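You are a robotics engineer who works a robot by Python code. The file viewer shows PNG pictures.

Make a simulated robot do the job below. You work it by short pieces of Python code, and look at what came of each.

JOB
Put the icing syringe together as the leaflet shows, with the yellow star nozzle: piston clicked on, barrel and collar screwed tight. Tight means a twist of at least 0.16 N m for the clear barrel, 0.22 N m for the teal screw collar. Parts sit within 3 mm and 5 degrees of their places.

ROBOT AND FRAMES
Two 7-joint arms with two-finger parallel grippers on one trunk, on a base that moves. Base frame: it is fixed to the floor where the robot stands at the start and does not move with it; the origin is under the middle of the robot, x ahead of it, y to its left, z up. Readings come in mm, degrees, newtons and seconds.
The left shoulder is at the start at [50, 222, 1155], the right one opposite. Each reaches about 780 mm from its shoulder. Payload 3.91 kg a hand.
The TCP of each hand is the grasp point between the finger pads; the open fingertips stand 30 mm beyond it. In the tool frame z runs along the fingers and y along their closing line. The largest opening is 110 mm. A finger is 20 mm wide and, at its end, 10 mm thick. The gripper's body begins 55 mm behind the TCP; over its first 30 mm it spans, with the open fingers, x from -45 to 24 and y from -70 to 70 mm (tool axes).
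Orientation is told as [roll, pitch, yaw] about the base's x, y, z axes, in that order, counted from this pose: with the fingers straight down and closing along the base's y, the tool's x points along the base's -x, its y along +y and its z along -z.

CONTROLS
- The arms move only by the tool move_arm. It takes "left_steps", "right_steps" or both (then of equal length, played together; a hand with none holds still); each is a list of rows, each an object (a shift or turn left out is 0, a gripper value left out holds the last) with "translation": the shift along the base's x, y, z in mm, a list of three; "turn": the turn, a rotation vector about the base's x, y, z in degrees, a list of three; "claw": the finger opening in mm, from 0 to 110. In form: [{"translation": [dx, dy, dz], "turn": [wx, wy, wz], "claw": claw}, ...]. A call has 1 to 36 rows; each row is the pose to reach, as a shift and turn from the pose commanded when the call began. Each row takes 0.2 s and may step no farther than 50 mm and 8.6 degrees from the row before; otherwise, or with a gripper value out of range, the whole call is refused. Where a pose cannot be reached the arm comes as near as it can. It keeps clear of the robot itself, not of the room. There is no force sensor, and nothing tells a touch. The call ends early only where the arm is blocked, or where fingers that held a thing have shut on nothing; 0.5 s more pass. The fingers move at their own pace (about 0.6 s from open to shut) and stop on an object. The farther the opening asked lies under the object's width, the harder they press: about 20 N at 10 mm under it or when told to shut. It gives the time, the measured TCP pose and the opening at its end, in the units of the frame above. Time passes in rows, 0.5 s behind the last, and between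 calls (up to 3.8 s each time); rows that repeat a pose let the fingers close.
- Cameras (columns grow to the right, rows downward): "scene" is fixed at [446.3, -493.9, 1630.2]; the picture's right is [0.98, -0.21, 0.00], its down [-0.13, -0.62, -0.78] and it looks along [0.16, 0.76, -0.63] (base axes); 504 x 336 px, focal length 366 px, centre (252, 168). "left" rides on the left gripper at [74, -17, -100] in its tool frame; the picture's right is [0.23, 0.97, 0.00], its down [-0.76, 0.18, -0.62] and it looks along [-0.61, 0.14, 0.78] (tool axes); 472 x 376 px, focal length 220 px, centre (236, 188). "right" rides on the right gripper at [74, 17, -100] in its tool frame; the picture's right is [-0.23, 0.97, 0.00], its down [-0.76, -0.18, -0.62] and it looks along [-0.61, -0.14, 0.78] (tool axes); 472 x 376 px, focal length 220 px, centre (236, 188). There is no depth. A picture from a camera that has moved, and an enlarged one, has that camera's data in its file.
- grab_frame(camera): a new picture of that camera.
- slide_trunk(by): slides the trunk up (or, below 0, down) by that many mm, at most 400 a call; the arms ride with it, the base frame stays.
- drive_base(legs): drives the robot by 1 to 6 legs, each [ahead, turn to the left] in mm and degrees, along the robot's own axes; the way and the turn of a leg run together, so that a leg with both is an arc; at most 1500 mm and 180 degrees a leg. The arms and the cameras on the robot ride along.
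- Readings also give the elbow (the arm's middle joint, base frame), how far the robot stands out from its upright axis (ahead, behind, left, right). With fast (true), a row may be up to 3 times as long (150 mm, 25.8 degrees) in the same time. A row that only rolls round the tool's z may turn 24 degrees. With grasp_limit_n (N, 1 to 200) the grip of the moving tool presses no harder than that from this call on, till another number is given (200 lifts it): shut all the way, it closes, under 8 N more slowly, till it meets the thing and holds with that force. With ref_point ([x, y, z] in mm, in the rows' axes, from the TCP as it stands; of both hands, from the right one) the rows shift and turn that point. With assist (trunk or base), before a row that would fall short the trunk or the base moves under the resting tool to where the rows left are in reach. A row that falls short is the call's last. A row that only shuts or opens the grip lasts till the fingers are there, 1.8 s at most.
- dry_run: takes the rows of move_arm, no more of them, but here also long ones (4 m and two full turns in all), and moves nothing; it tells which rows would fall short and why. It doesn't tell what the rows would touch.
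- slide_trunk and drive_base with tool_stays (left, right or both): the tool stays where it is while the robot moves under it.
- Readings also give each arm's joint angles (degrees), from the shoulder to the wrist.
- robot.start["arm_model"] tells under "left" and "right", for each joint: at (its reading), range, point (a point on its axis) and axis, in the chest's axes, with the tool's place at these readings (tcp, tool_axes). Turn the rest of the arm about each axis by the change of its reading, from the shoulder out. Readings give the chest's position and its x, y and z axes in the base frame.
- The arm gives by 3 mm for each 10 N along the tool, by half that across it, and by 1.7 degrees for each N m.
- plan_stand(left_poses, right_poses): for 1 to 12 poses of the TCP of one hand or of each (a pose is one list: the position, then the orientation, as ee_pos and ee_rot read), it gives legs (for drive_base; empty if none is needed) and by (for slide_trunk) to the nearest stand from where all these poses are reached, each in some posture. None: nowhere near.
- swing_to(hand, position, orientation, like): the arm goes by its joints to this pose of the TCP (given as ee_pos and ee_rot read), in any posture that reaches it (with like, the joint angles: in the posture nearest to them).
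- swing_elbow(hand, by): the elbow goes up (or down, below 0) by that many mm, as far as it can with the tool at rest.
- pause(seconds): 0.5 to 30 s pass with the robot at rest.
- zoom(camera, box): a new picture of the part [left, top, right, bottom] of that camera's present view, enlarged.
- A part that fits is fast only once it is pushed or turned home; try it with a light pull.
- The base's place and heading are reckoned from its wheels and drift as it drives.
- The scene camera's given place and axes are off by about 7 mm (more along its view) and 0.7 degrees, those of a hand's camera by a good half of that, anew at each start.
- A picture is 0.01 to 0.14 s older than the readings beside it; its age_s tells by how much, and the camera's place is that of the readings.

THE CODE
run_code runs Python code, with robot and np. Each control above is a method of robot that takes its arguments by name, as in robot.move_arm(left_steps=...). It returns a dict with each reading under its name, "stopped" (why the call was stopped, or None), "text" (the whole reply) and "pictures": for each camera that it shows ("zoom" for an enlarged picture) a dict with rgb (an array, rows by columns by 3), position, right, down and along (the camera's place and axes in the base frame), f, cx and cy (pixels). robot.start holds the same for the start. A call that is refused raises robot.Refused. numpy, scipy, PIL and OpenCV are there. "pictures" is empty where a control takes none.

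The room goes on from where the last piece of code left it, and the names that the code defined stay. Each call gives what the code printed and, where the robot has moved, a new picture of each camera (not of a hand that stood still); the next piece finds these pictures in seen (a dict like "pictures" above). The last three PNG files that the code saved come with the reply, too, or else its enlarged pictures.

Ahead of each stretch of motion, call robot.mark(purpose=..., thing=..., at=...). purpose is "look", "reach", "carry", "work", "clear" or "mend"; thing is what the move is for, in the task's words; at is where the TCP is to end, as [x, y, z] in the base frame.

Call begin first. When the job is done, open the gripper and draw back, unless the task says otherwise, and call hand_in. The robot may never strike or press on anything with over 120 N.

Request:
begin()

```text
The code runs in /workdir/runs/start0.
time_s: 0.0
left_ee_pos: [381.2, 417.5, 1160.4]
left_ee_rot: [-0.1, 0.0, 0.0]
left_grip_width: 109.9
left_joint angles: [-10.5, 123.5, 19.4, 93.0, 123.3, -94.1, 13.3]
left_elbow: [100.5, 466.7, 1322.2]
right_ee_pos: [340.7, 31.3, 1236.3]
right_ee_rot: [0.1, 0.0, 0.0]
right_grip_width: 110.0
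right_joint angles: [125.2, 6.6, -79.5, 81.2, -56.1, 107.3, -96.7]
right_elbow: [291.1, -237.0, 1327.8]
trunk travel left (down, up): [-397.0, 86.0]
robot x, y, heading: [1.9, -0.9, 0.0]
stands out: [427.0, 293.0, 535.0, 298.0]
chest position: [-0.8, 1.2, 1155.6]
chest axes: [[1.0, 0.0, 0.0], [0.0, 1.0, 0.0], [0.0, 0.0, 1.0]]
at 0 s; pictures: scene, right, left
```

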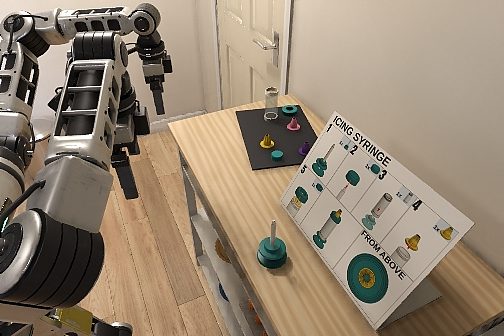

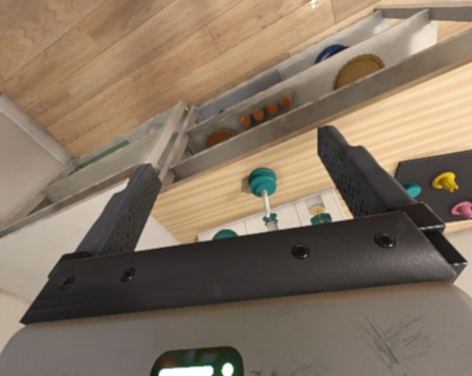

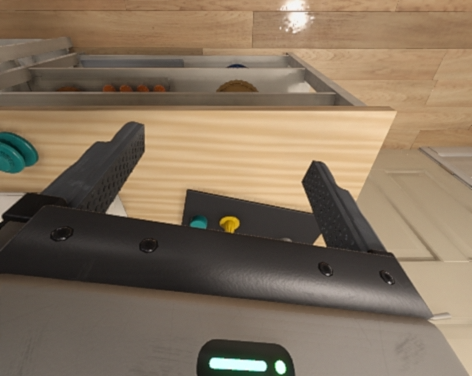

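```python
from PIL import Image
import cv2
def sv(p,name):
    Image.fromarray(p['rgb']).save(name)
r=robot.zoom(camera='scene',box=[275,100,480,336]); p=r['pictures']['zoom']; print(p['rgb'].shape,r['text']); sv(p,'a.png')
r=robot.zoom(camera='scene',box=[230,80,330,175]); sv(r['pictures']['zoom'],'b.png')
r=robot.zoom(camera='scene',box=[235,205,310,280]); sv(r['pictures']['zoom'],'c.png')
print(robot.start['arm_model'])
print(robot.start.keys())
```

```text
(336, 504, 3) 1.42 times; it has an f, cx and cy of its own
{'left': {'at': [-10.54, 123.54, 19.4, 93.05, 123.34, -94.05, 13.26], 'range': [[-66.0, 170.0], [-23.0, 147.0], [-147.0, 147.0], [2.0, 144.0], [-164.0, 164.0], [-115.0, 115.0], [-172.0, 172.0]], 'point': [[50.0, 157.8, 0.0], [50.0, 222.2, 0.0], [59.0, 296.7, 48.5], [99.6, 466.6, 163.7], [192.2, 462.1, 181.1], [382.4, 417.5, 194.9], [382.4, 417.5, 139.9]], 'axis': [[0.0, -1.0, 0.0], [0.9831, 0.0, -0.1829], [-0.1011, -0.8335, -0.5432], [0.1827, 0.5212, -0.8337], [-0.9712, 0.2276, -0.0706], [-0.2282, -0.9736, 0.0005], [0.0002, 0.0005, 1.0]], 'slides': [False, False, False, False, False, False, False], 'tcp': [382.4, 417.4, 4.9], 'tool_axes': [[-1.0, -0.0011, 0.0002], [-0.0011, 1.0, -0.0005], [-0.0002, -0.0005, -1.0]]}, 'right': {'at': [125.17, 6.56, -79.47, 81.17, -56.1, 107.32, -96.72], 'range': [[-66.0, 170.0], [-23.0, 147.0], [-147.0, 147.0], [2.0, 144.0], [-164.0, 164.0], [-115.0, 115.0], [-172.0, 172.0]], 'point': [[50.0, -157.8, 0.0], [50.0, -222.2, 0.0], [122.5, -232.4, 51.1], [291.4, -236.7, 174.6], [317.8, -154.7, 212.8], [339.6, 30.9, 271.5], [339.6, 31.0, 216.5]], 'axis': [[0.0, -1.0, 0.0], [0.576, 0.0, -0.8174], [0.8121, -0.1143, 0.5722], [-0.5834, -0.1815, 0.7916], [0.1115, 0.9476, 0.2994], [-0.9931, 0.117, -0.0005], [0.0007, 0.0018, -1.0]], 'slides':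 [False, False, False, False, False, False, False], 'tcp': [339.7, 31.3, 81.5], 'tool_axes': [[-1.0, 0.0, -0.0007], [0.0, 1.0, 0.0018], [0.0007, 0.0018, -1.0]]}}
dict_keys(['stopped', 'text', 'time_s', 'left_ee_pos', 'left_ee_rot', 'left_grip_width', 'left_joint angles', 'left_elbow', 'right_ee_pos', 'right_ee_rot', 'right_grip_width', 'right_joint angles', 'right_elbow', 'trunk travel left (down, up)', 'robot x, y, heading', 'stands out', 'chest position', 'chest axes', 'pictures', 'arm_model'])
at 0 s; pictures: a.png, b.png, c.png
```

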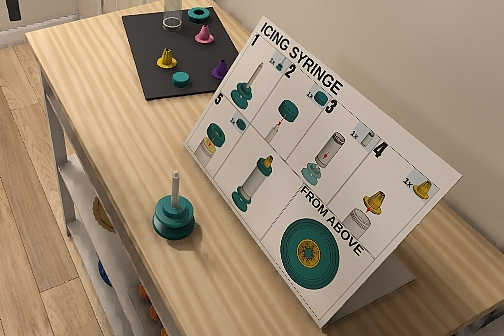

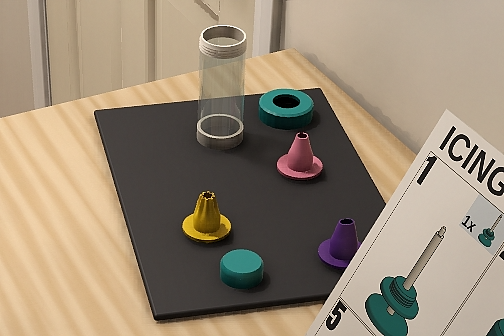

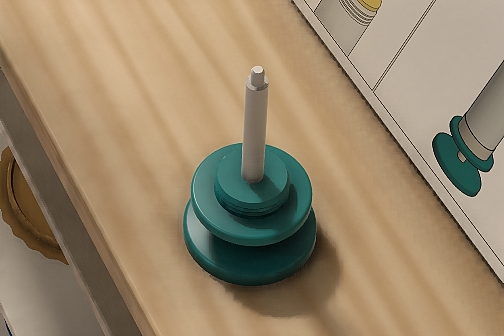

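```python
def zoom(cam,box,name=None,scale=2):
    r=robot.zoom(camera=cam,box=box); p=r['pictures']['zoom']
    if name:
        im=Image.fromarray(p['rgb']); im.resize((im.width*scale,im.height*scale),Image.LANCZOS).save(name)
    return p
zoom('scene',[300,115,390,185],'a.png')
zoom('scene',[355,165,460,270],'b.png')
zoom('scene',[280,170,360,255],'c.png')
```

```text
at 0 s; pictures: a.png, b.png, c.png
```

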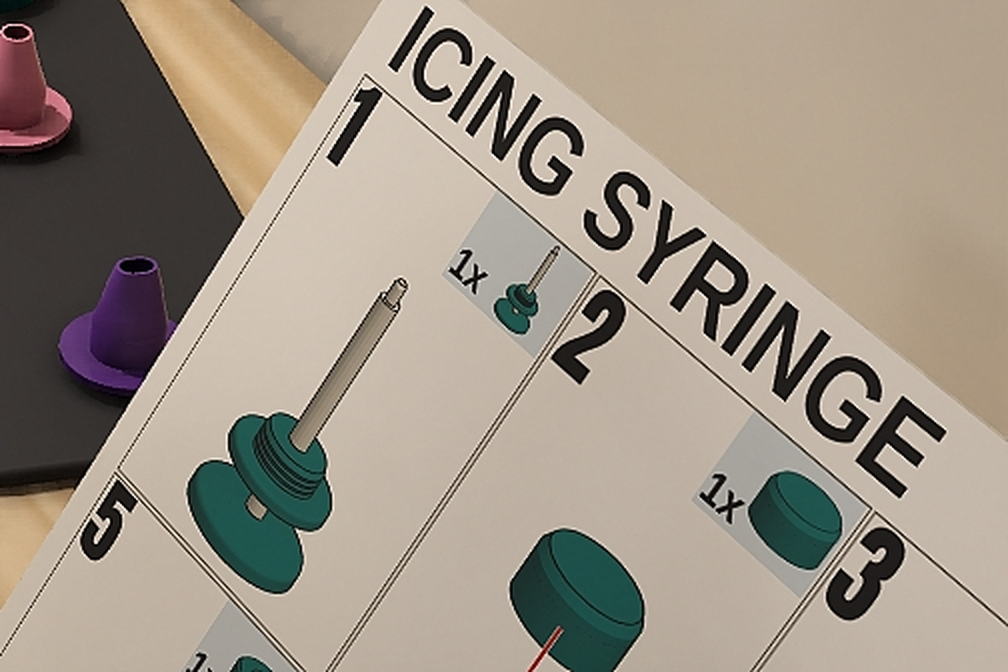

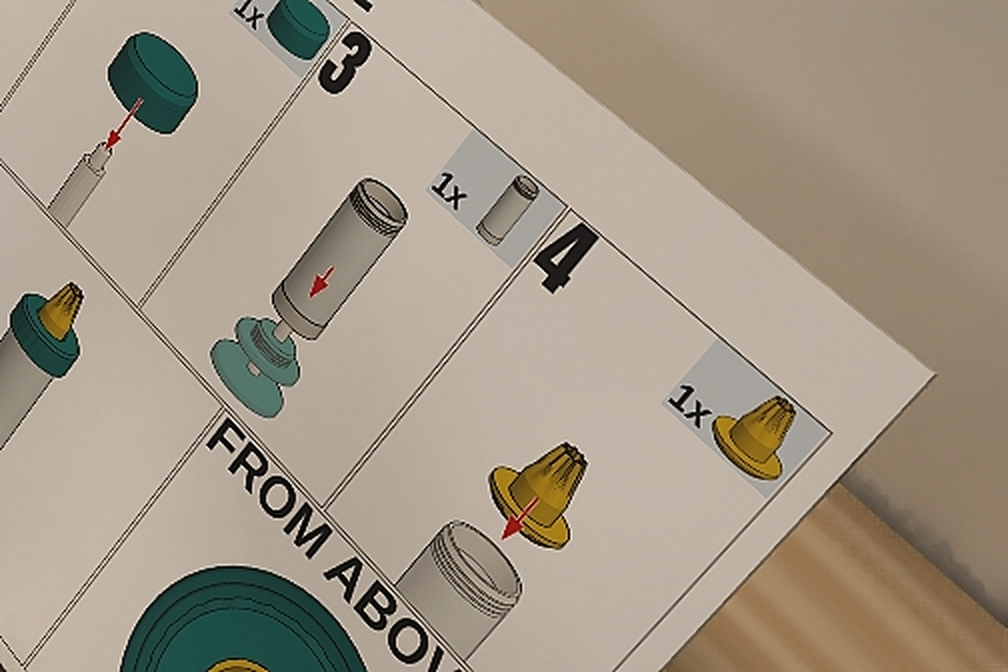

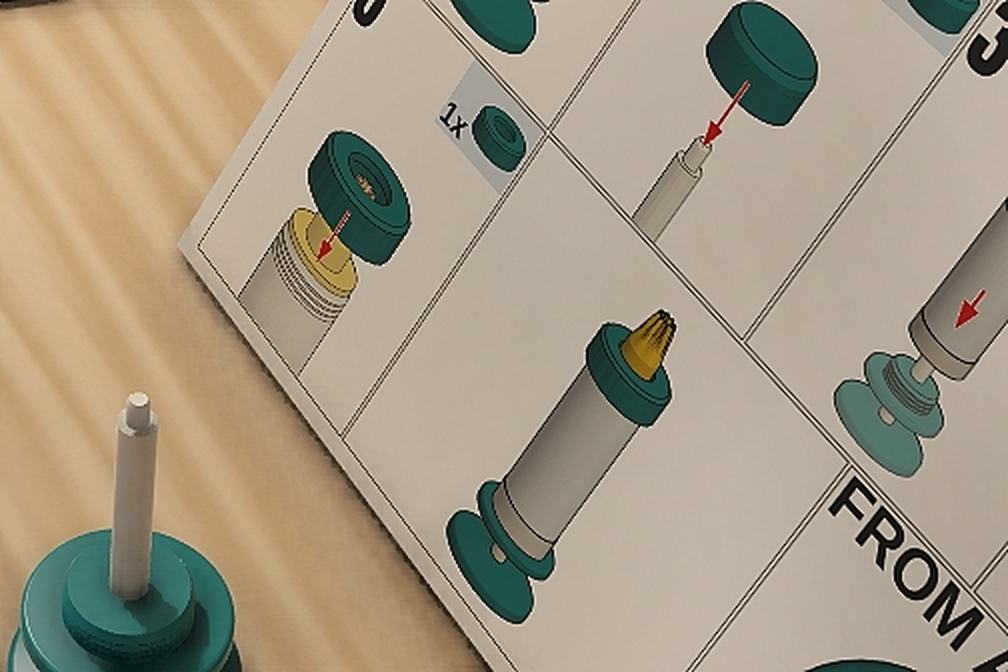

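```python
P0=robot.start['pictures']
for k,p in P0.items(): print(k,{a:(np.round(p[a],4) if a!='rgb' else p[a].shape) for a in p})
def ray(p,u,v):
    d=np.array(p['along'])+np.array(p['right'])*(u-p['cx'])/p['f']+np.array(p['down'])*(v-p['cy'])/p['f']
    return np.array(p['position'],float),d/np.linalg.norm(d)
def proj(p,X):
    d=np.atleast_2d(X)-np.array(p['position']); z=d@np.array(p['along'])
    return np.stack([p['cx']+p['f']*(d@np.array(p['right']))/z,p['cy']+p['f']*(d@np.array(p['down']))/z],-1)
def atz(p,u,v,z):
    o,d=ray(p,u,v); return o+d*(z-o[2])/d[2]
def tri(rs):
    A=np.zeros((3,3));b=np.zeros(3)
    for o,d in rs:
        M=np.eye(3)-np.outer(d,d);A+=M;b+=M@o
    X=np.linalg.solve(A,b)
    return X,[float(np.linalg.norm(np.cross(X-o,d))) for o,d in rs]
zr1=zoom('right',[225,155,305,235],'a.png')
zr2=zoom('right',[392,150,472,230],'b.png')
zl1=zoom('left',[170,175,260,245],'c.png')
for p in (zr1,zr2,zl1): print(p['f'],p['cx'],p['cy'],p['rgb'].shape,p['along'])
```

```text
scene {'position': array([ 446.3, -493.9, 1630.2]), 'right': array([ 0.9781, -0.208 ,  0.    ]), 'down': array([-0.1312, -0.6173, -0.7757]), 'along': array([ 0.1613,  0.7587, -0.6311]), 'f': np.float64(366.5), 'cx': np.float64(252.0), 'cy': np.float64(168.0), 'age_s': np.float64(0.031), 'rgb': (336, 504, 3)}
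right {'position': array([ 265.3,   46.1, 1336.1]), 'right': array([0.2277, 0.9737, 0.0011]), 'down': array([ 0.7623, -0.1789,  0.622 ]), 'along': array([ 0.6058, -0.1408, -0.783 ]), 'f': np.float64(219.6), 'cx': np.float64(236.0), 'cy': np.float64(188.0), 'age_s': np.float64(0.044), 'rgb': (376, 472, 3)}
left {'position': array([ 308.9,  400.2, 1259.1]), 'right': array([-0.2276,  0.9738, -0.001 ]), 'down': array([0.7614, 0.1785, 0.6233]), 'along': array([ 0.6071,  0.141 , -0.782 ]), 'f': np.float64(219.6), 'cx': np.float64(236.0), 'cy': np.float64(188.0), 'age_s': np.float64(0.024), 'rgb': (376, 472, 3)}
1031.9 99.7 155.1 (376, 472, 3) [ 0.6058 -0.1408 -0.783 ]
1031.9 -637.2 178.6 (376, 472, 3) [ 0.6058 -0.1408 -0.783 ]
1151.4 346.1 72.6 (376, 472, 3) [ 0.6071  0.141  -0.782 ]
at 0 s; pictures: a.png, b.png, c.png
```

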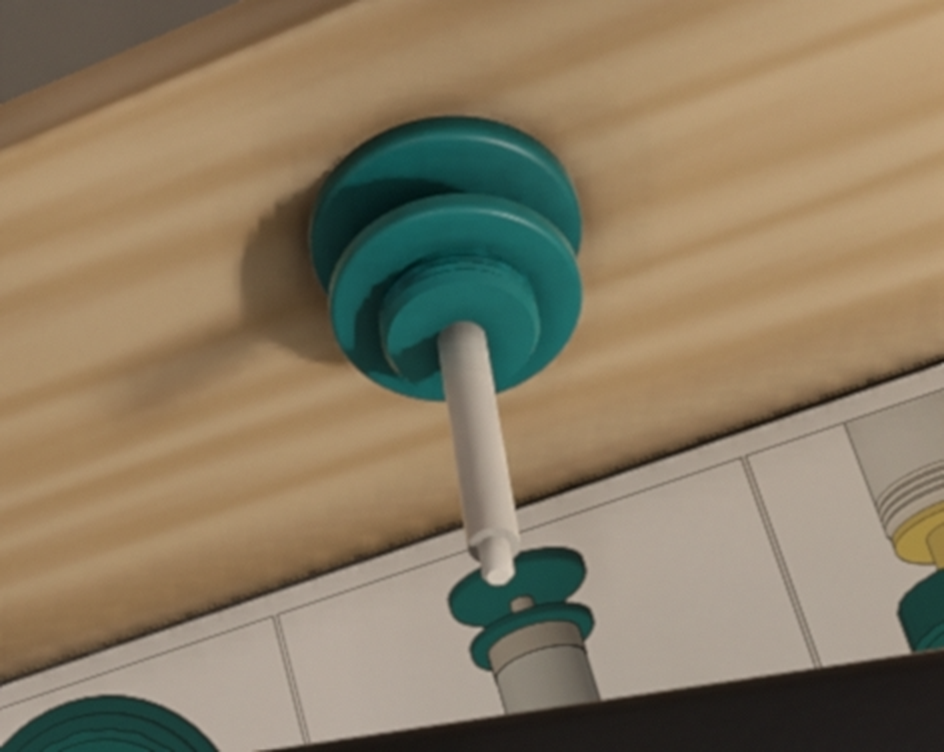

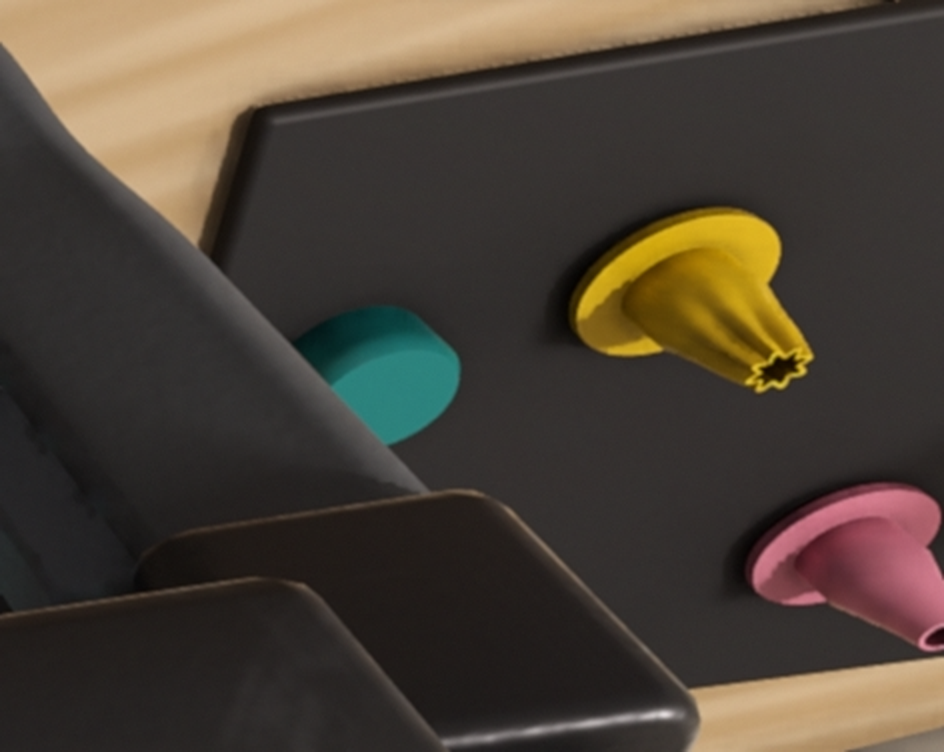

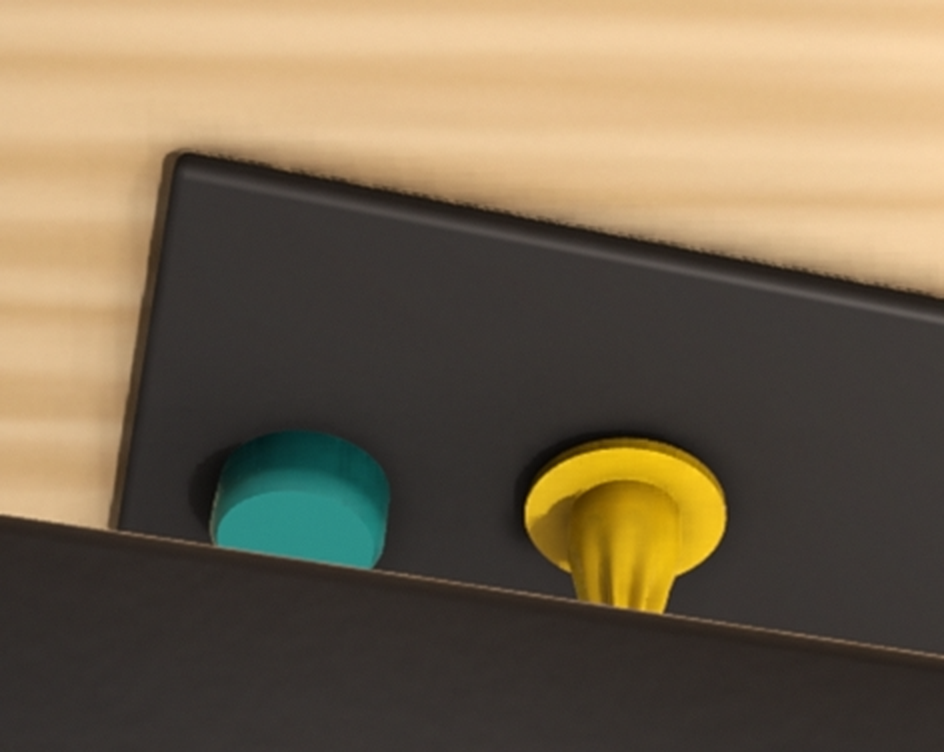

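```python
zs1=zoom('scene',[235,215,315,271],'a.png')
zs2=zoom('scene',[240,122,320,178],'b.png')
zs3=zoom('scene',[232,80,316,136],'c.png')
for p in (zs1,zs2,zs3): print(p['f'],p['cx'],p['cy'],p['rgb'].shape,p['along'])
```

```text
2199.0 114.0 -282.0 (336, 504, 3) [ 0.1613  0.7587 -0.6311]
2199.0 84.0 276.0 (336, 504, 3) [ 0.1613  0.7587 -0.6311]
2199.0 120.0 528.0 (336, 504, 3) [ 0.1613  0.7587 -0.6311]
at 0 s; pictures: a.png, b.png, c.png
```

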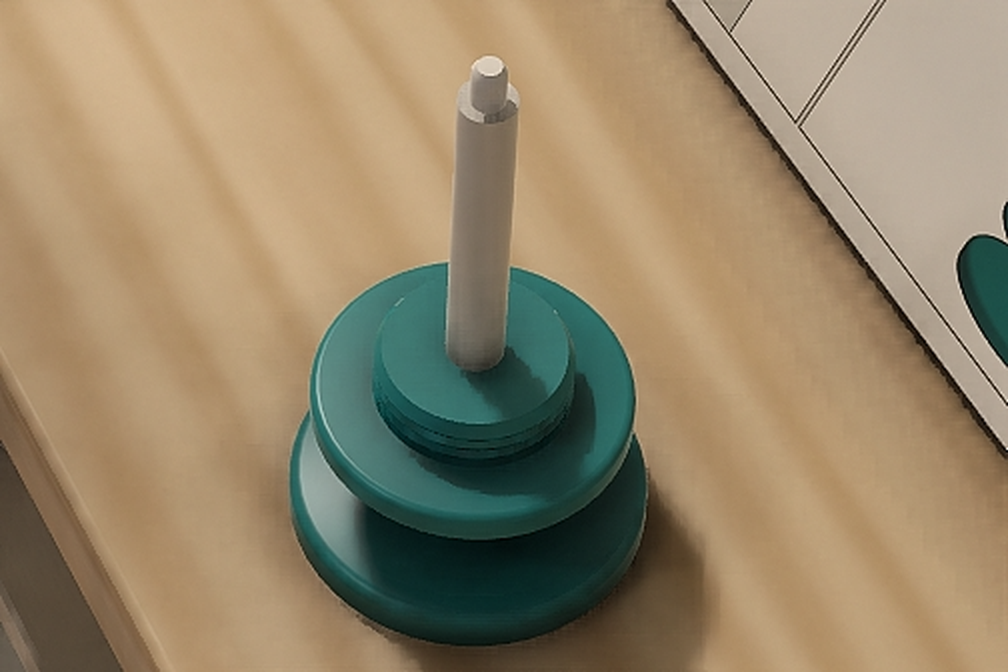

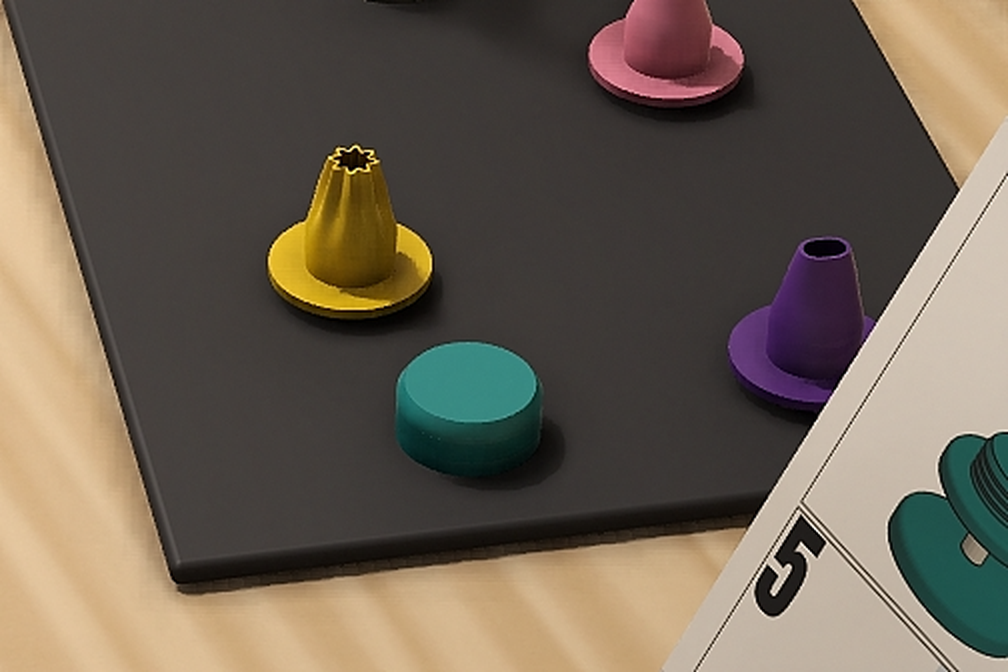

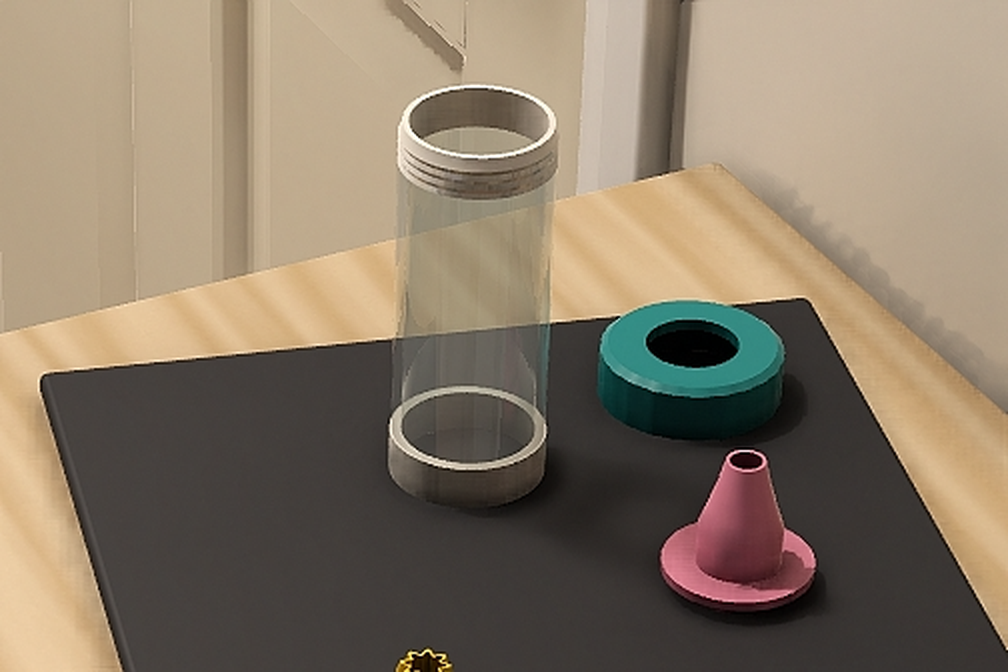

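```python
np.set_printoptions(precision=1,suppress=True)
def R2(p,U,V): return ray(p,U/2,V/2)
def A2(p,U,V,z): return atz(p,U/2,V/2,z)
print('rod tip',tri([R2(zs1,489,66),R2(zr1,498,576)]))
print('boss top',tri([R2(zs1,475,349),R2(zr1,462,339)]))
print('noz tip',tri([R2(zs2,355,159),R2(zr2,779,370)]))
print('noz fl',tri([R2(zs2,350,262),R2(zr2,676,283),R2(zl1,626,515)]))
print('noz fl rl',tri([R2(zr2,676,283),R2(zl1,626,515)]))
print('piston top',tri([R2(zs2,470,381),R2(zr2,388,397),R2(zl1,296,533)]))
print('mat corner',tri([R2(zs2,178,570),R2(zr2,262,117),R2(zl1,182,165)]))
print('mat corner rl',tri([R2(zr2,262,117),R2(zl1,182,165)]))
for k in P0:
    im=Image.fromarray(P0[k]['rgb']); im.resize((im.width*2,im.height*2),Image.LANCZOS).save(k+'.png')
```

```text
rod tip (array([ 605.6,   39.3, 1020.1]), [7.197901695344165, 7.197901695344022])
boss top (array([605.4,  39.7, 938.3]), [7.474872123435794, 7.474872123435854])
noz tip (array([705.5, 483.2, 937.1]), [9.530574896767934, 9.5305748967681])
noz fl (array([700.2, 477.3, 903.8]), [12.9517476618777, 7.147445947900632, 5.888246194435555])
noz fl rl (array([699. , 475.3, 897.1]), [0.4010971144148728, 0.40109711441465395])
piston top (array([714.5, 404.7, 913.1]), [13.172090303468151, 6.30717592854649, 6.968567848811253])
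mat corner (array([626.8, 366.7, 894.8]), [11.906645164623066, 7.4374739403197445, 4.917437313046042])
mat corner rl (array([627.6, 365. , 885.9]), [0.4227130997852911, 0.4227130997852147])
at 0 s; pictures: scene.png, right.png, left.png
```

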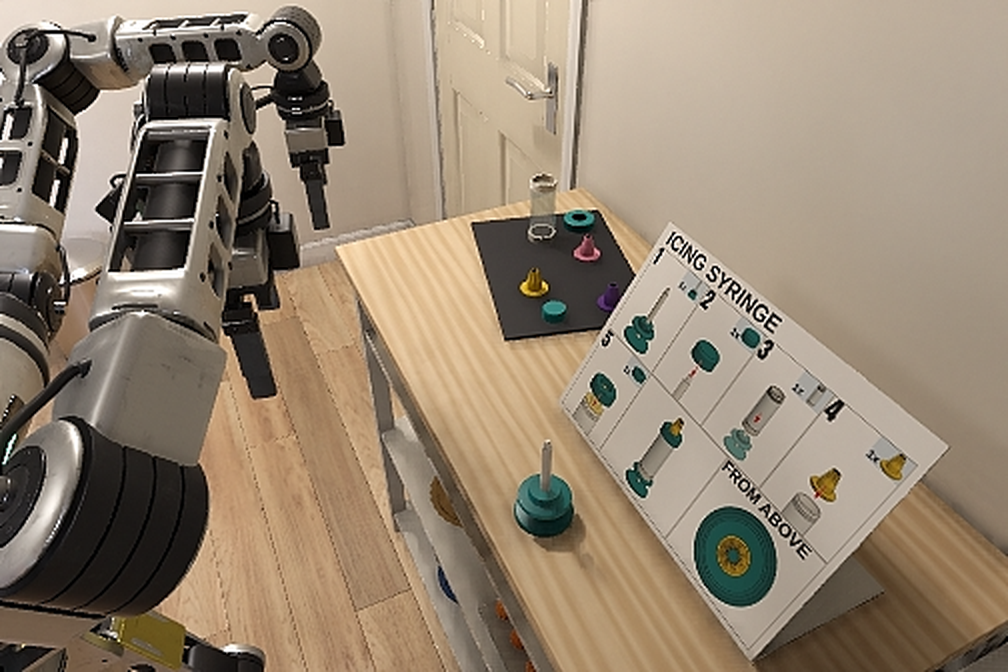

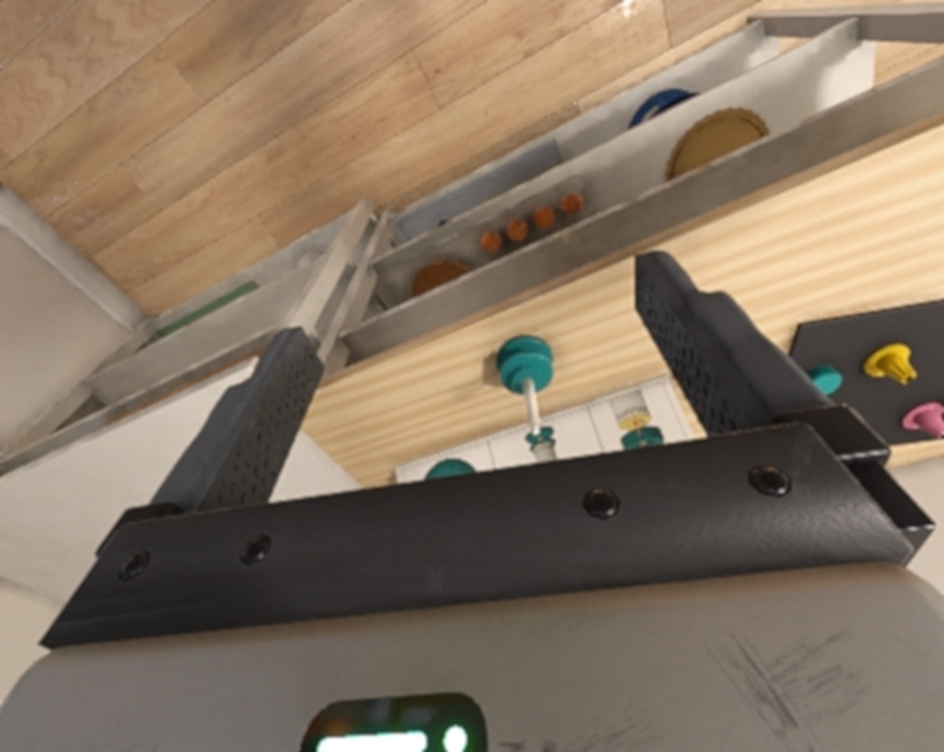

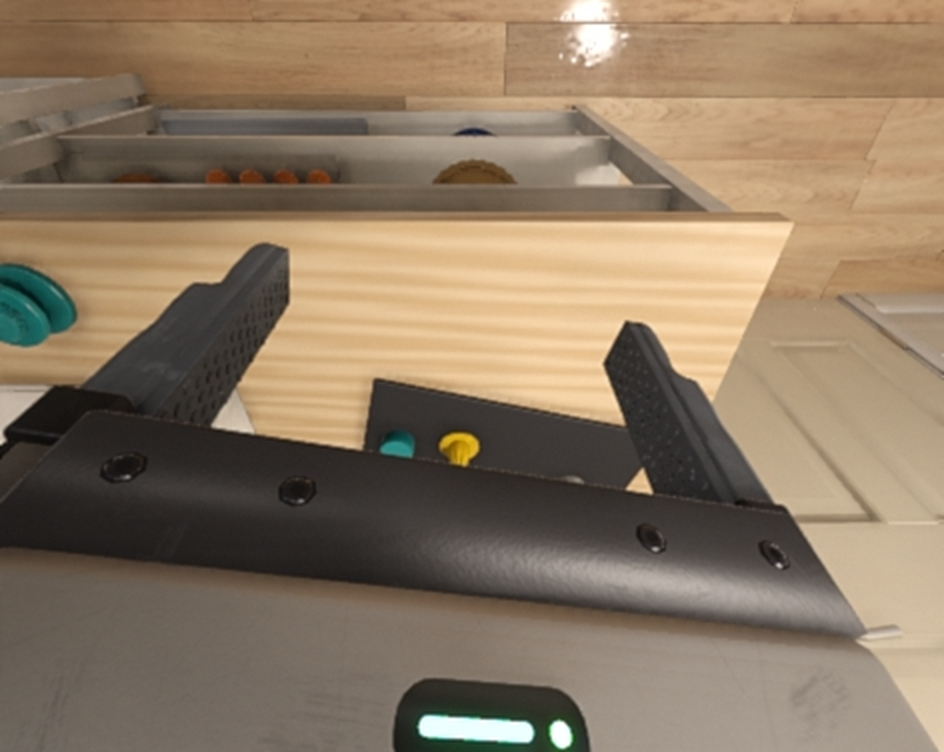

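```python
zl2=zoom('left',[0,115,80,185],'a.png')
zl3=zoom('left',[340,85,420,150],'b.png')
zs4=zoom('scene',[130,70,214,126],'c.png')
for p in (zl2,zl3,zs4): print(p['f'],p['cx'],p['cy'],p['rgb'].shape,p['along'])
```

```text
1179.3 1267.7 392.1 (376, 472, 3) [ 0.6  0.1 -0.8]
1270.0 -597.0 595.8 (376, 472, 3) [ 0.6  0.1 -0.8]
2199.0 732.0 588.0 (336, 504, 3) [ 0.2  0.8 -0.6]
at 0 s; pictures: a.png, b.png, c.png
```

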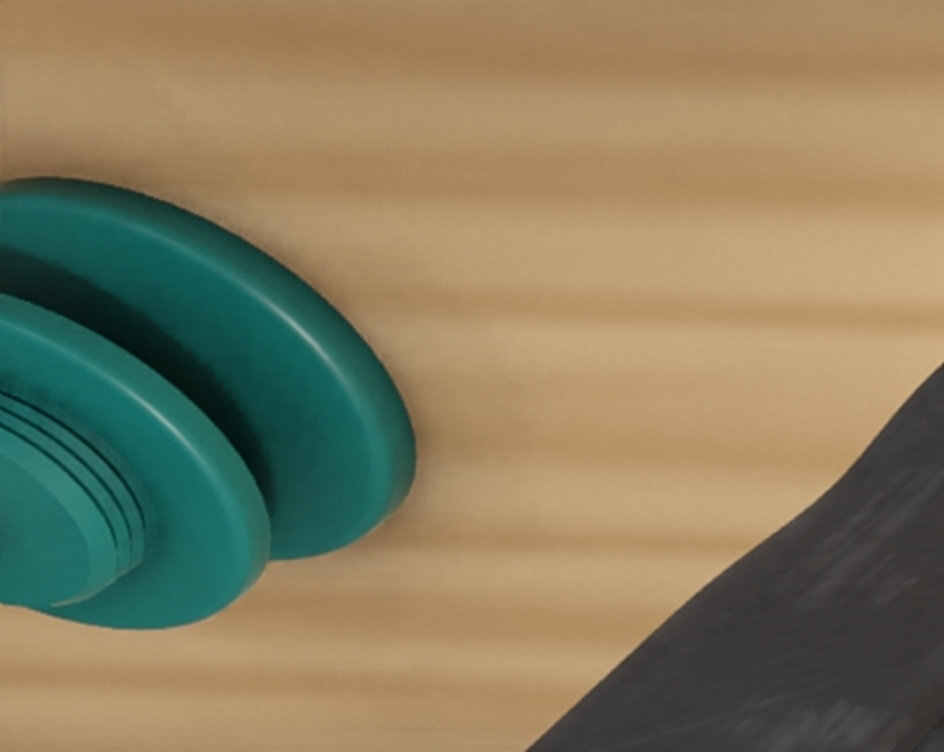

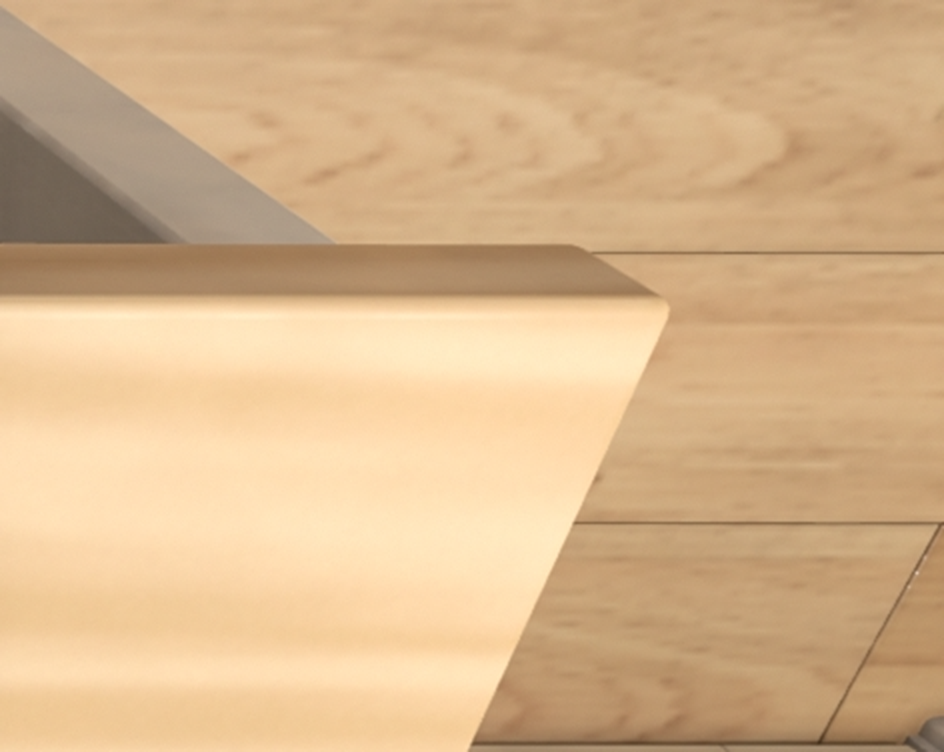

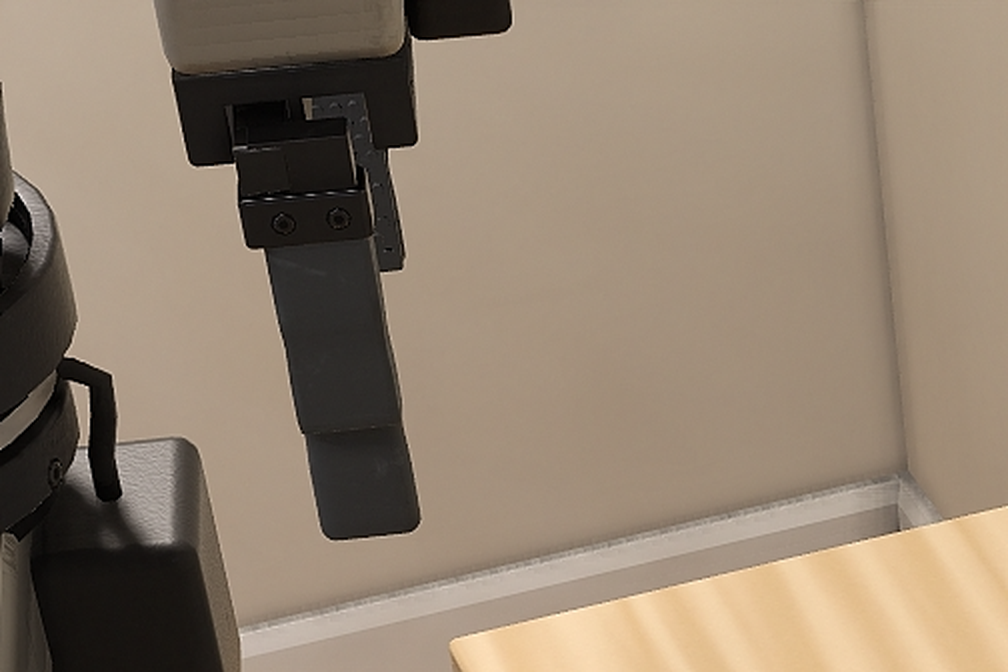

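```python
zs5=zoom('scene',[90,145,174,201],'a.png')
zl4=zoom('left',[85,110,165,174],'b.png')
zl5=zoom('left',[285,150,365,214],'c.png')
for p in (zs5,zl4,zl5): print(p['f'],p['cx'],p['cy'],p['rgb'].shape,p['along'])
```

```text
2199.0 972.0 138.0 (336, 504, 3) [ 0.2  0.8 -0.6]
1289.9 888.1 458.2 (376, 472, 3) [ 0.6  0.1 -0.8]
1289.9 -286.9 223.2 (376, 472, 3) [ 0.6  0.1 -0.8]
at 0 s; pictures: a.png, b.png, c.png
```

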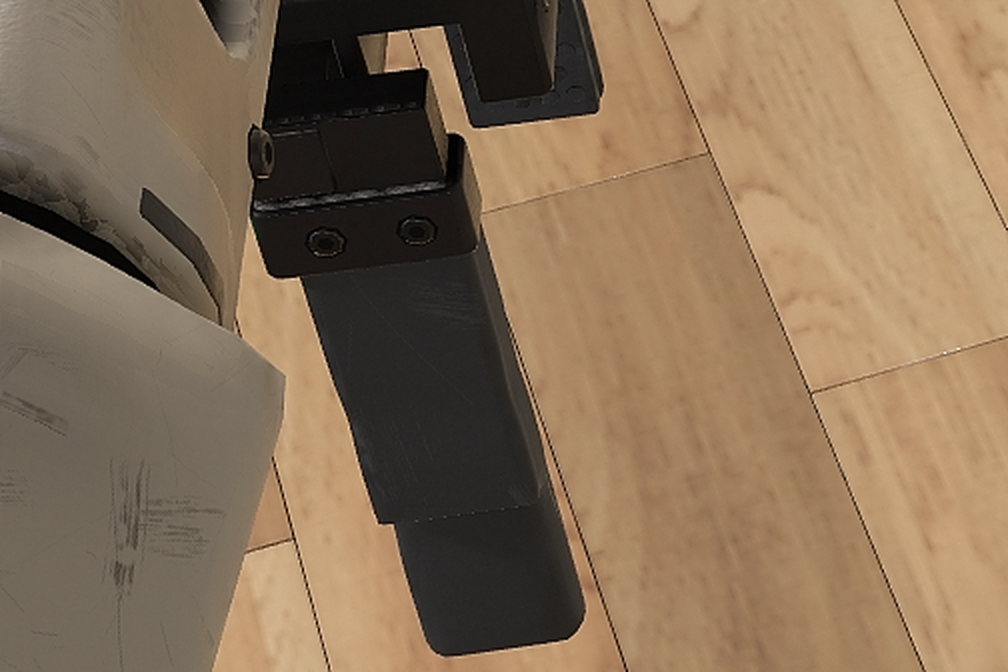

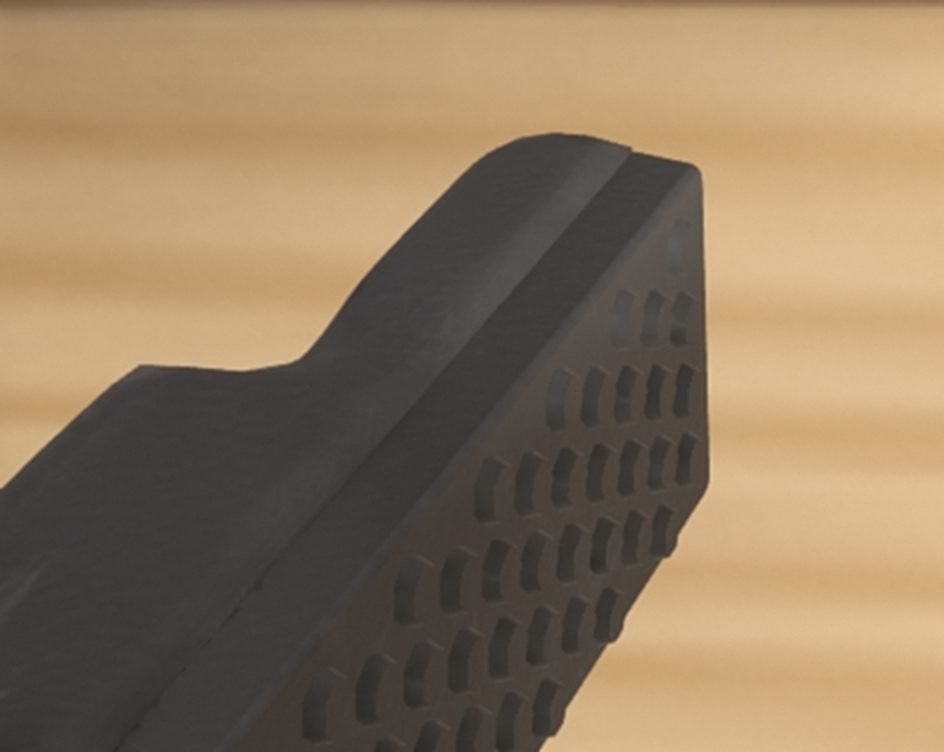

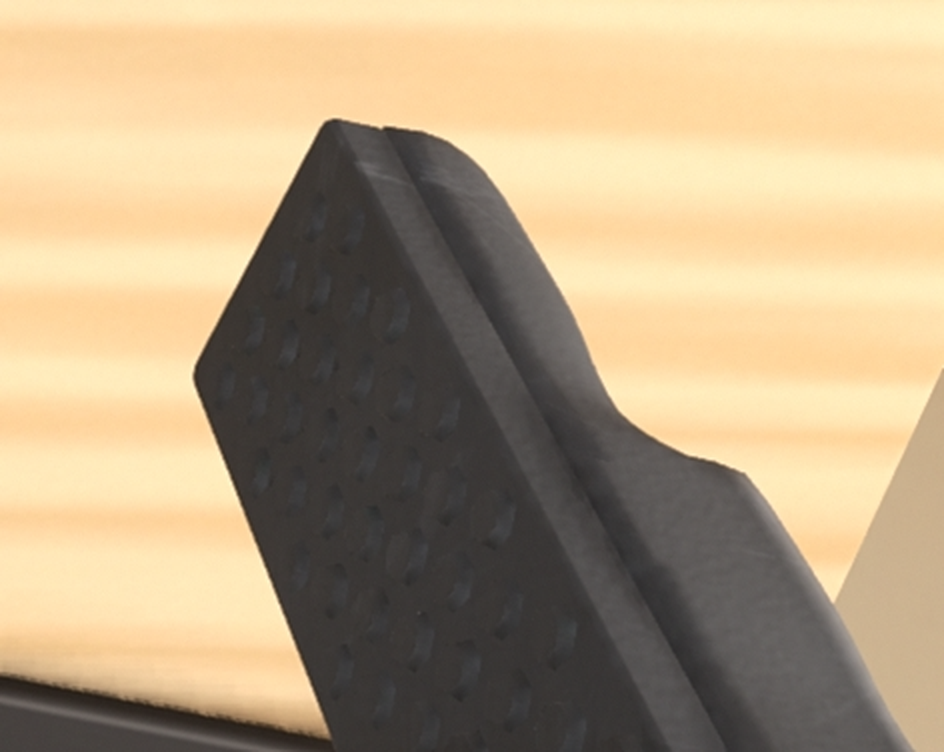

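```python
zr4=zoom('right',[110,150,190,214],'a.png')
zr5=zoom('right',[300,112,380,176],'b.png')
zs6=zoom('scene',[140,95,224,151],'c.png')
from scipy.spatial.transform import Rotation as Rot
R0=np.diag([-1.,1,-1])
def Rtool(rpy): return Rot.from_euler('xyz',rpy,degrees=True).as_matrix()@R0
def rpy_of(R): return Rot.from_matrix(R@R0).as_euler('xyz',degrees=True)
S0=robot.start
for h,zz in (('left',(zl4,zl5)),('right',(zr4,zr5))):
    R=Rtool(S0[h+'_ee_rot']);t=np.array(S0[h+'_ee_pos'])
    for p,s in zip(zz,(-1,1)):
        print(h,s,2*proj(p,np.array([[10,55*s,30],[-10,55*s,30]])@R.T+t))
    print('cam in tool',R.T@(np.array(P0[h]['position'])-t))
r=robot.grab_frame(camera='left'); print(r.keys(), r['text'], r['pictures']['left']['position'], zl4['position'])
```

```text
left -1 [[791.1 151.3]
 [792.6 485.9]]
left 1 [[402.8 100.4]
 [256.1 370.7]]
cam in tool [ 72.3 -17.5 -98.7]
right -1 [[575.  131.3]
 [714.3 395.6]]
right 1 [[276.9 169.1]
 [272.2 495. ]]
cam in tool [ 75.4  15.  -99.8]
dict_keys(['stopped', 'text', 'taken', 'pictures']) taken [ 308.9  400.2 1259.1] [ 308.9  400.2 1259.1]
at 0 s; pictures: a.png, b.png, c.png
```

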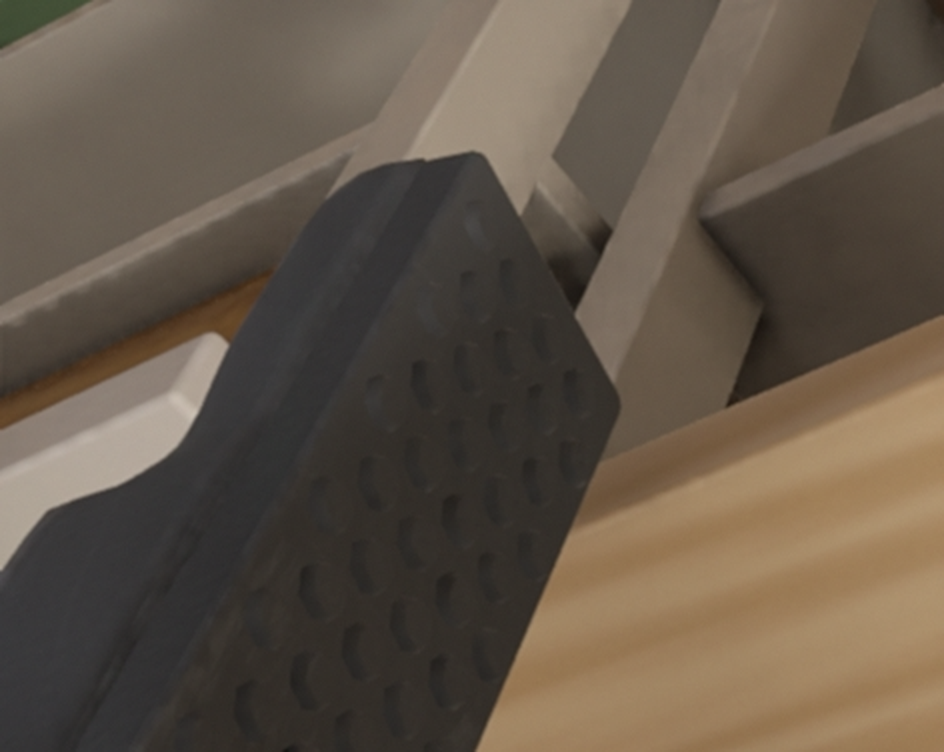

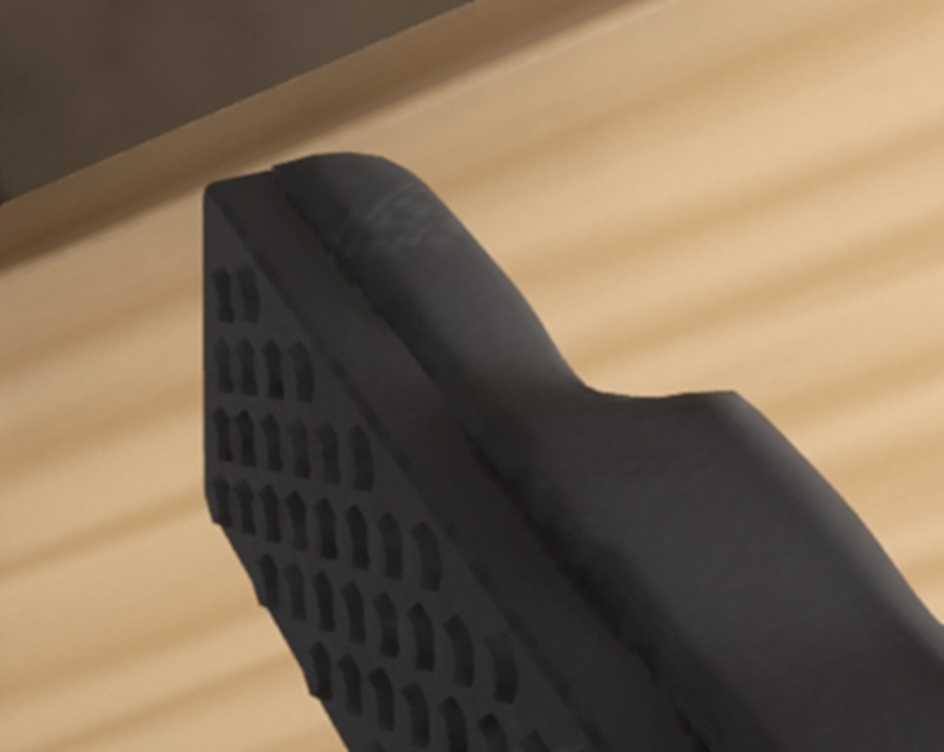

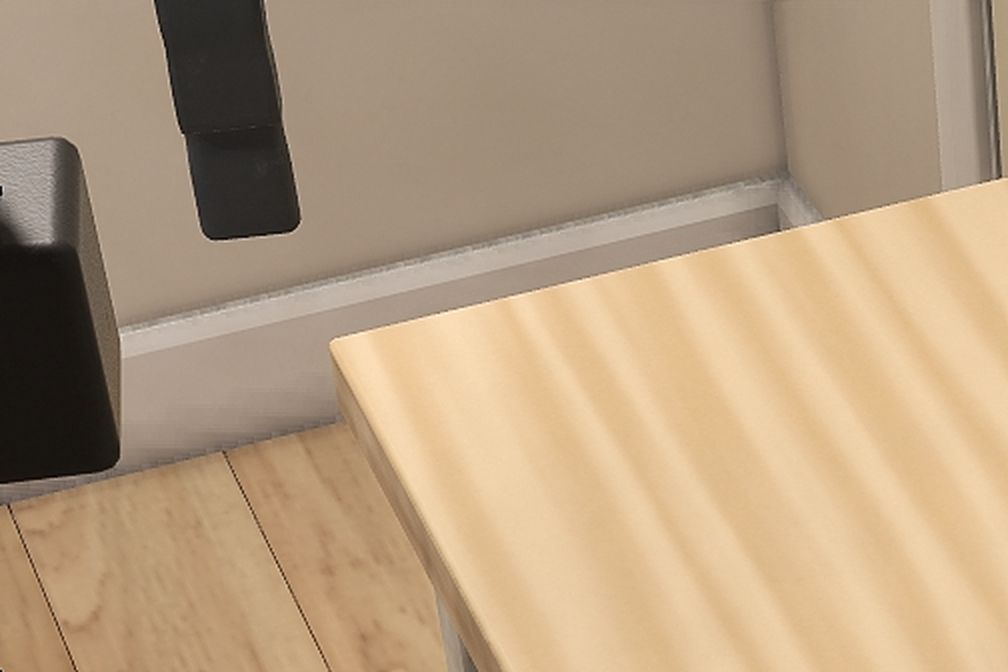

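```python
from scipy.optimize import least_squares
CAL={k:np.zeros(6) for k in ('scene','left','right')}
def corr(p,cam,c=None):
    c=CAL[cam] if c is None else c
    M=np.stack([p['right'],p['down'],p['along']],1).astype(float)
    U,_,Vt=np.linalg.svd(M);M=U@Vt
    q=dict(p); q['position']=np.array(p['position'])+M@c[:3]
    M2=M@Rot.from_rotvec(np.radians(c[3:])).as_matrix()
    q['right'],q['down'],q['along']=M2.T
    return q
obs=[('rod','scene',zs1,489,66),('rod','right',zr1,498,576),
('boss','scene',zs1,475,349),('boss','right',zr1,462,339),
('ntip','scene',zs2,355,159),('ntip','right',zr2,779,370),
('nfl','scene',zs2,350,263),('nfl','right',zr2,677,285),('nfl','left',zl1,626,515),
('pis','scene',zs2,470,381),('pis','right',zr2,388,397),('pis','left',zl1,296,533),
('mat','scene',zs2,178,570),('mat','right',zr2,262,117),('mat','left',zl1,182,165),
('tab','scene',zs6,332,341),('tab','left',zl3,668,305)]
fix=[]
def tp(h,x): return Rtool(S0[h+'_ee_rot'])@np.array(x,float)+np.array(S0[h+'_ee_pos'])
CAMT={'left':np.array([74,-17,-100.]),'right':np.array([74,17,-100.])}
def tpc(h,x): return Rtool(S0[h+'_ee_rot'])@(np.array(x,float)-CAMT[h])+np.array(P0[h]['position'])
fix+=[(tpc('left',[10,-55,30]),'left',zl4,702,163),(tpc('left',[-10,-55,30]),'left',zl4,709,490),(tpc('left',[10,55,30]),'left',zl5,327,116),(tpc('left',[-10,55,30]),'left',zl5,191,377)]
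fix+=[(tpc('right',[10,-55,30]),'right',zr4,481,149),(tpc('right',[-10,-55,30]),'right',zr4,622,405),(tpc('right',[10,55,30]),'right',zr5,203,185),(tpc('right',[-10,55,30]),'right',zr5,204,498)]
fixs=[(tp('right',[0,55,30]),'scene',zs5,537,121),(tp('right',[0,-63,29]),'scene',zs5,507,648),(tp('left',[0,-63,29]),'scene',zs4,372,537),(tp('left',[-10,55,30]),'scene',zs4,405,269)]
names=sorted({o[0] for o in obs})
def res(x):
    C={'scene':x[:6],'left':x[6:12],'right':x[12:18]};X=dict(zip(names,x[18:].reshape(-1,3)))
    r=[C['scene']/np.array([5,5,8,.5,.5,.5]),C['left']/np.array([2.5,2.5,4,.3,.3,.3]),C['right']/np.array([2.5,2.5,4,.3,.3,.3])]
    for n,c,p,U,V in obs:
        q=corr(p,c,C[c]); z=(X[n]-q['position'])@q['along']
        r.append((proj(q,X[n])[0]-[U/2,V/2])*z/p['f']/1.0)
    for L,s in ((fix,.3),(fixs,1.5)):
      for Y,c,p,U,V in L:
        q=corr(p,c,C[c]); z=(Y-q['position'])@q['along']
        r.append((proj(q,Y)[0]-[U/2,V/2])*z/p['f']/s)
    r.append((X['rod']-X['boss'])[:2]/.3); r.append((X['ntip']-X['nfl'])[:2]/.3)
    return np.concatenate(r)
x0=np.concatenate([np.zeros(18)]+[tri([R2(p,U,V) for n,c,p,U,V in obs if n==m])[0] for m in names])
s=least_squares(res,x0); np.set_printoptions(precision=2,suppress=True,linewidth=150)
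print(s.cost,s.x[:18].reshape(3,6)); print(s.fun)
cov=np.linalg.inv(s.jac.T@s.jac); sd=np.sqrt(np.diag(cov))
for n,X,e in zip(names,s.x[18:].reshape(-1,3),sd[18:].reshape(-1,3)): print(n,X,e)
CAL={'scene':s.x[:6],'left':s.x[6:12],'right':s.x[12:18]}
```

```text
13.989692965724462 [[-0.24  1.81  2.84 -0.63 -0.33  0.38]
 [ 3.31 -0.69  2.4  -0.18  0.09 -0.09]
 [ 1.57 -2.    1.69 -0.09  0.32  0.03]]
[-0.05  0.36  0.36 -1.26 -0.67  0.76  1.33 -0.27  0.6  -0.59  0.3  -0.3   0.63 -0.8   0.42 -0.3   1.07  0.12 -0.27  0.2   0.48  0.12  0.08  0.13
 -0.23  0.17 -0.38 -0.11  0.09 -0.24  0.32 -0.33 -0.45  0.11  0.12 -0.01 -0.58  0.34 -0.46 -0.12  0.39  0.95  0.67  0.54  1.13  0.18 -0.57 -0.7
  0.16 -0.12 -0.02 -0.19  0.13 -0.69  0.41  0.66  0.46 -0.84 -0.82  0.83 -0.45 -1.2   0.96  1.   -0.21 -1.43 -0.39  1.47  0.36  0.53  0.36 -0.76
 -0.42 -1.08 -0.31  0.43  0.04 -0.11  0.17 -0.09]
boss [603.25  40.12 930.35] [2.13 1.09 2.74]
mat [626.   369.18 887.61] [2.   1.58 2.49]
nfl [698.93 479.87 897.58] [2.36 2.05 2.71]
ntip [698.98 479.85 932.76] [2.36 2.07 2.6 ]
pis [713.11 407.28 906.91] [2.45 1.79 2.58]
rod [ 603.26   40.08 1013.07] [2.12 1.08 2.16]
tab [373.37 694.64 890.43] [1.3  5.29 4.98]
at 0 s; pictures: none, as the robot has not moved
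```

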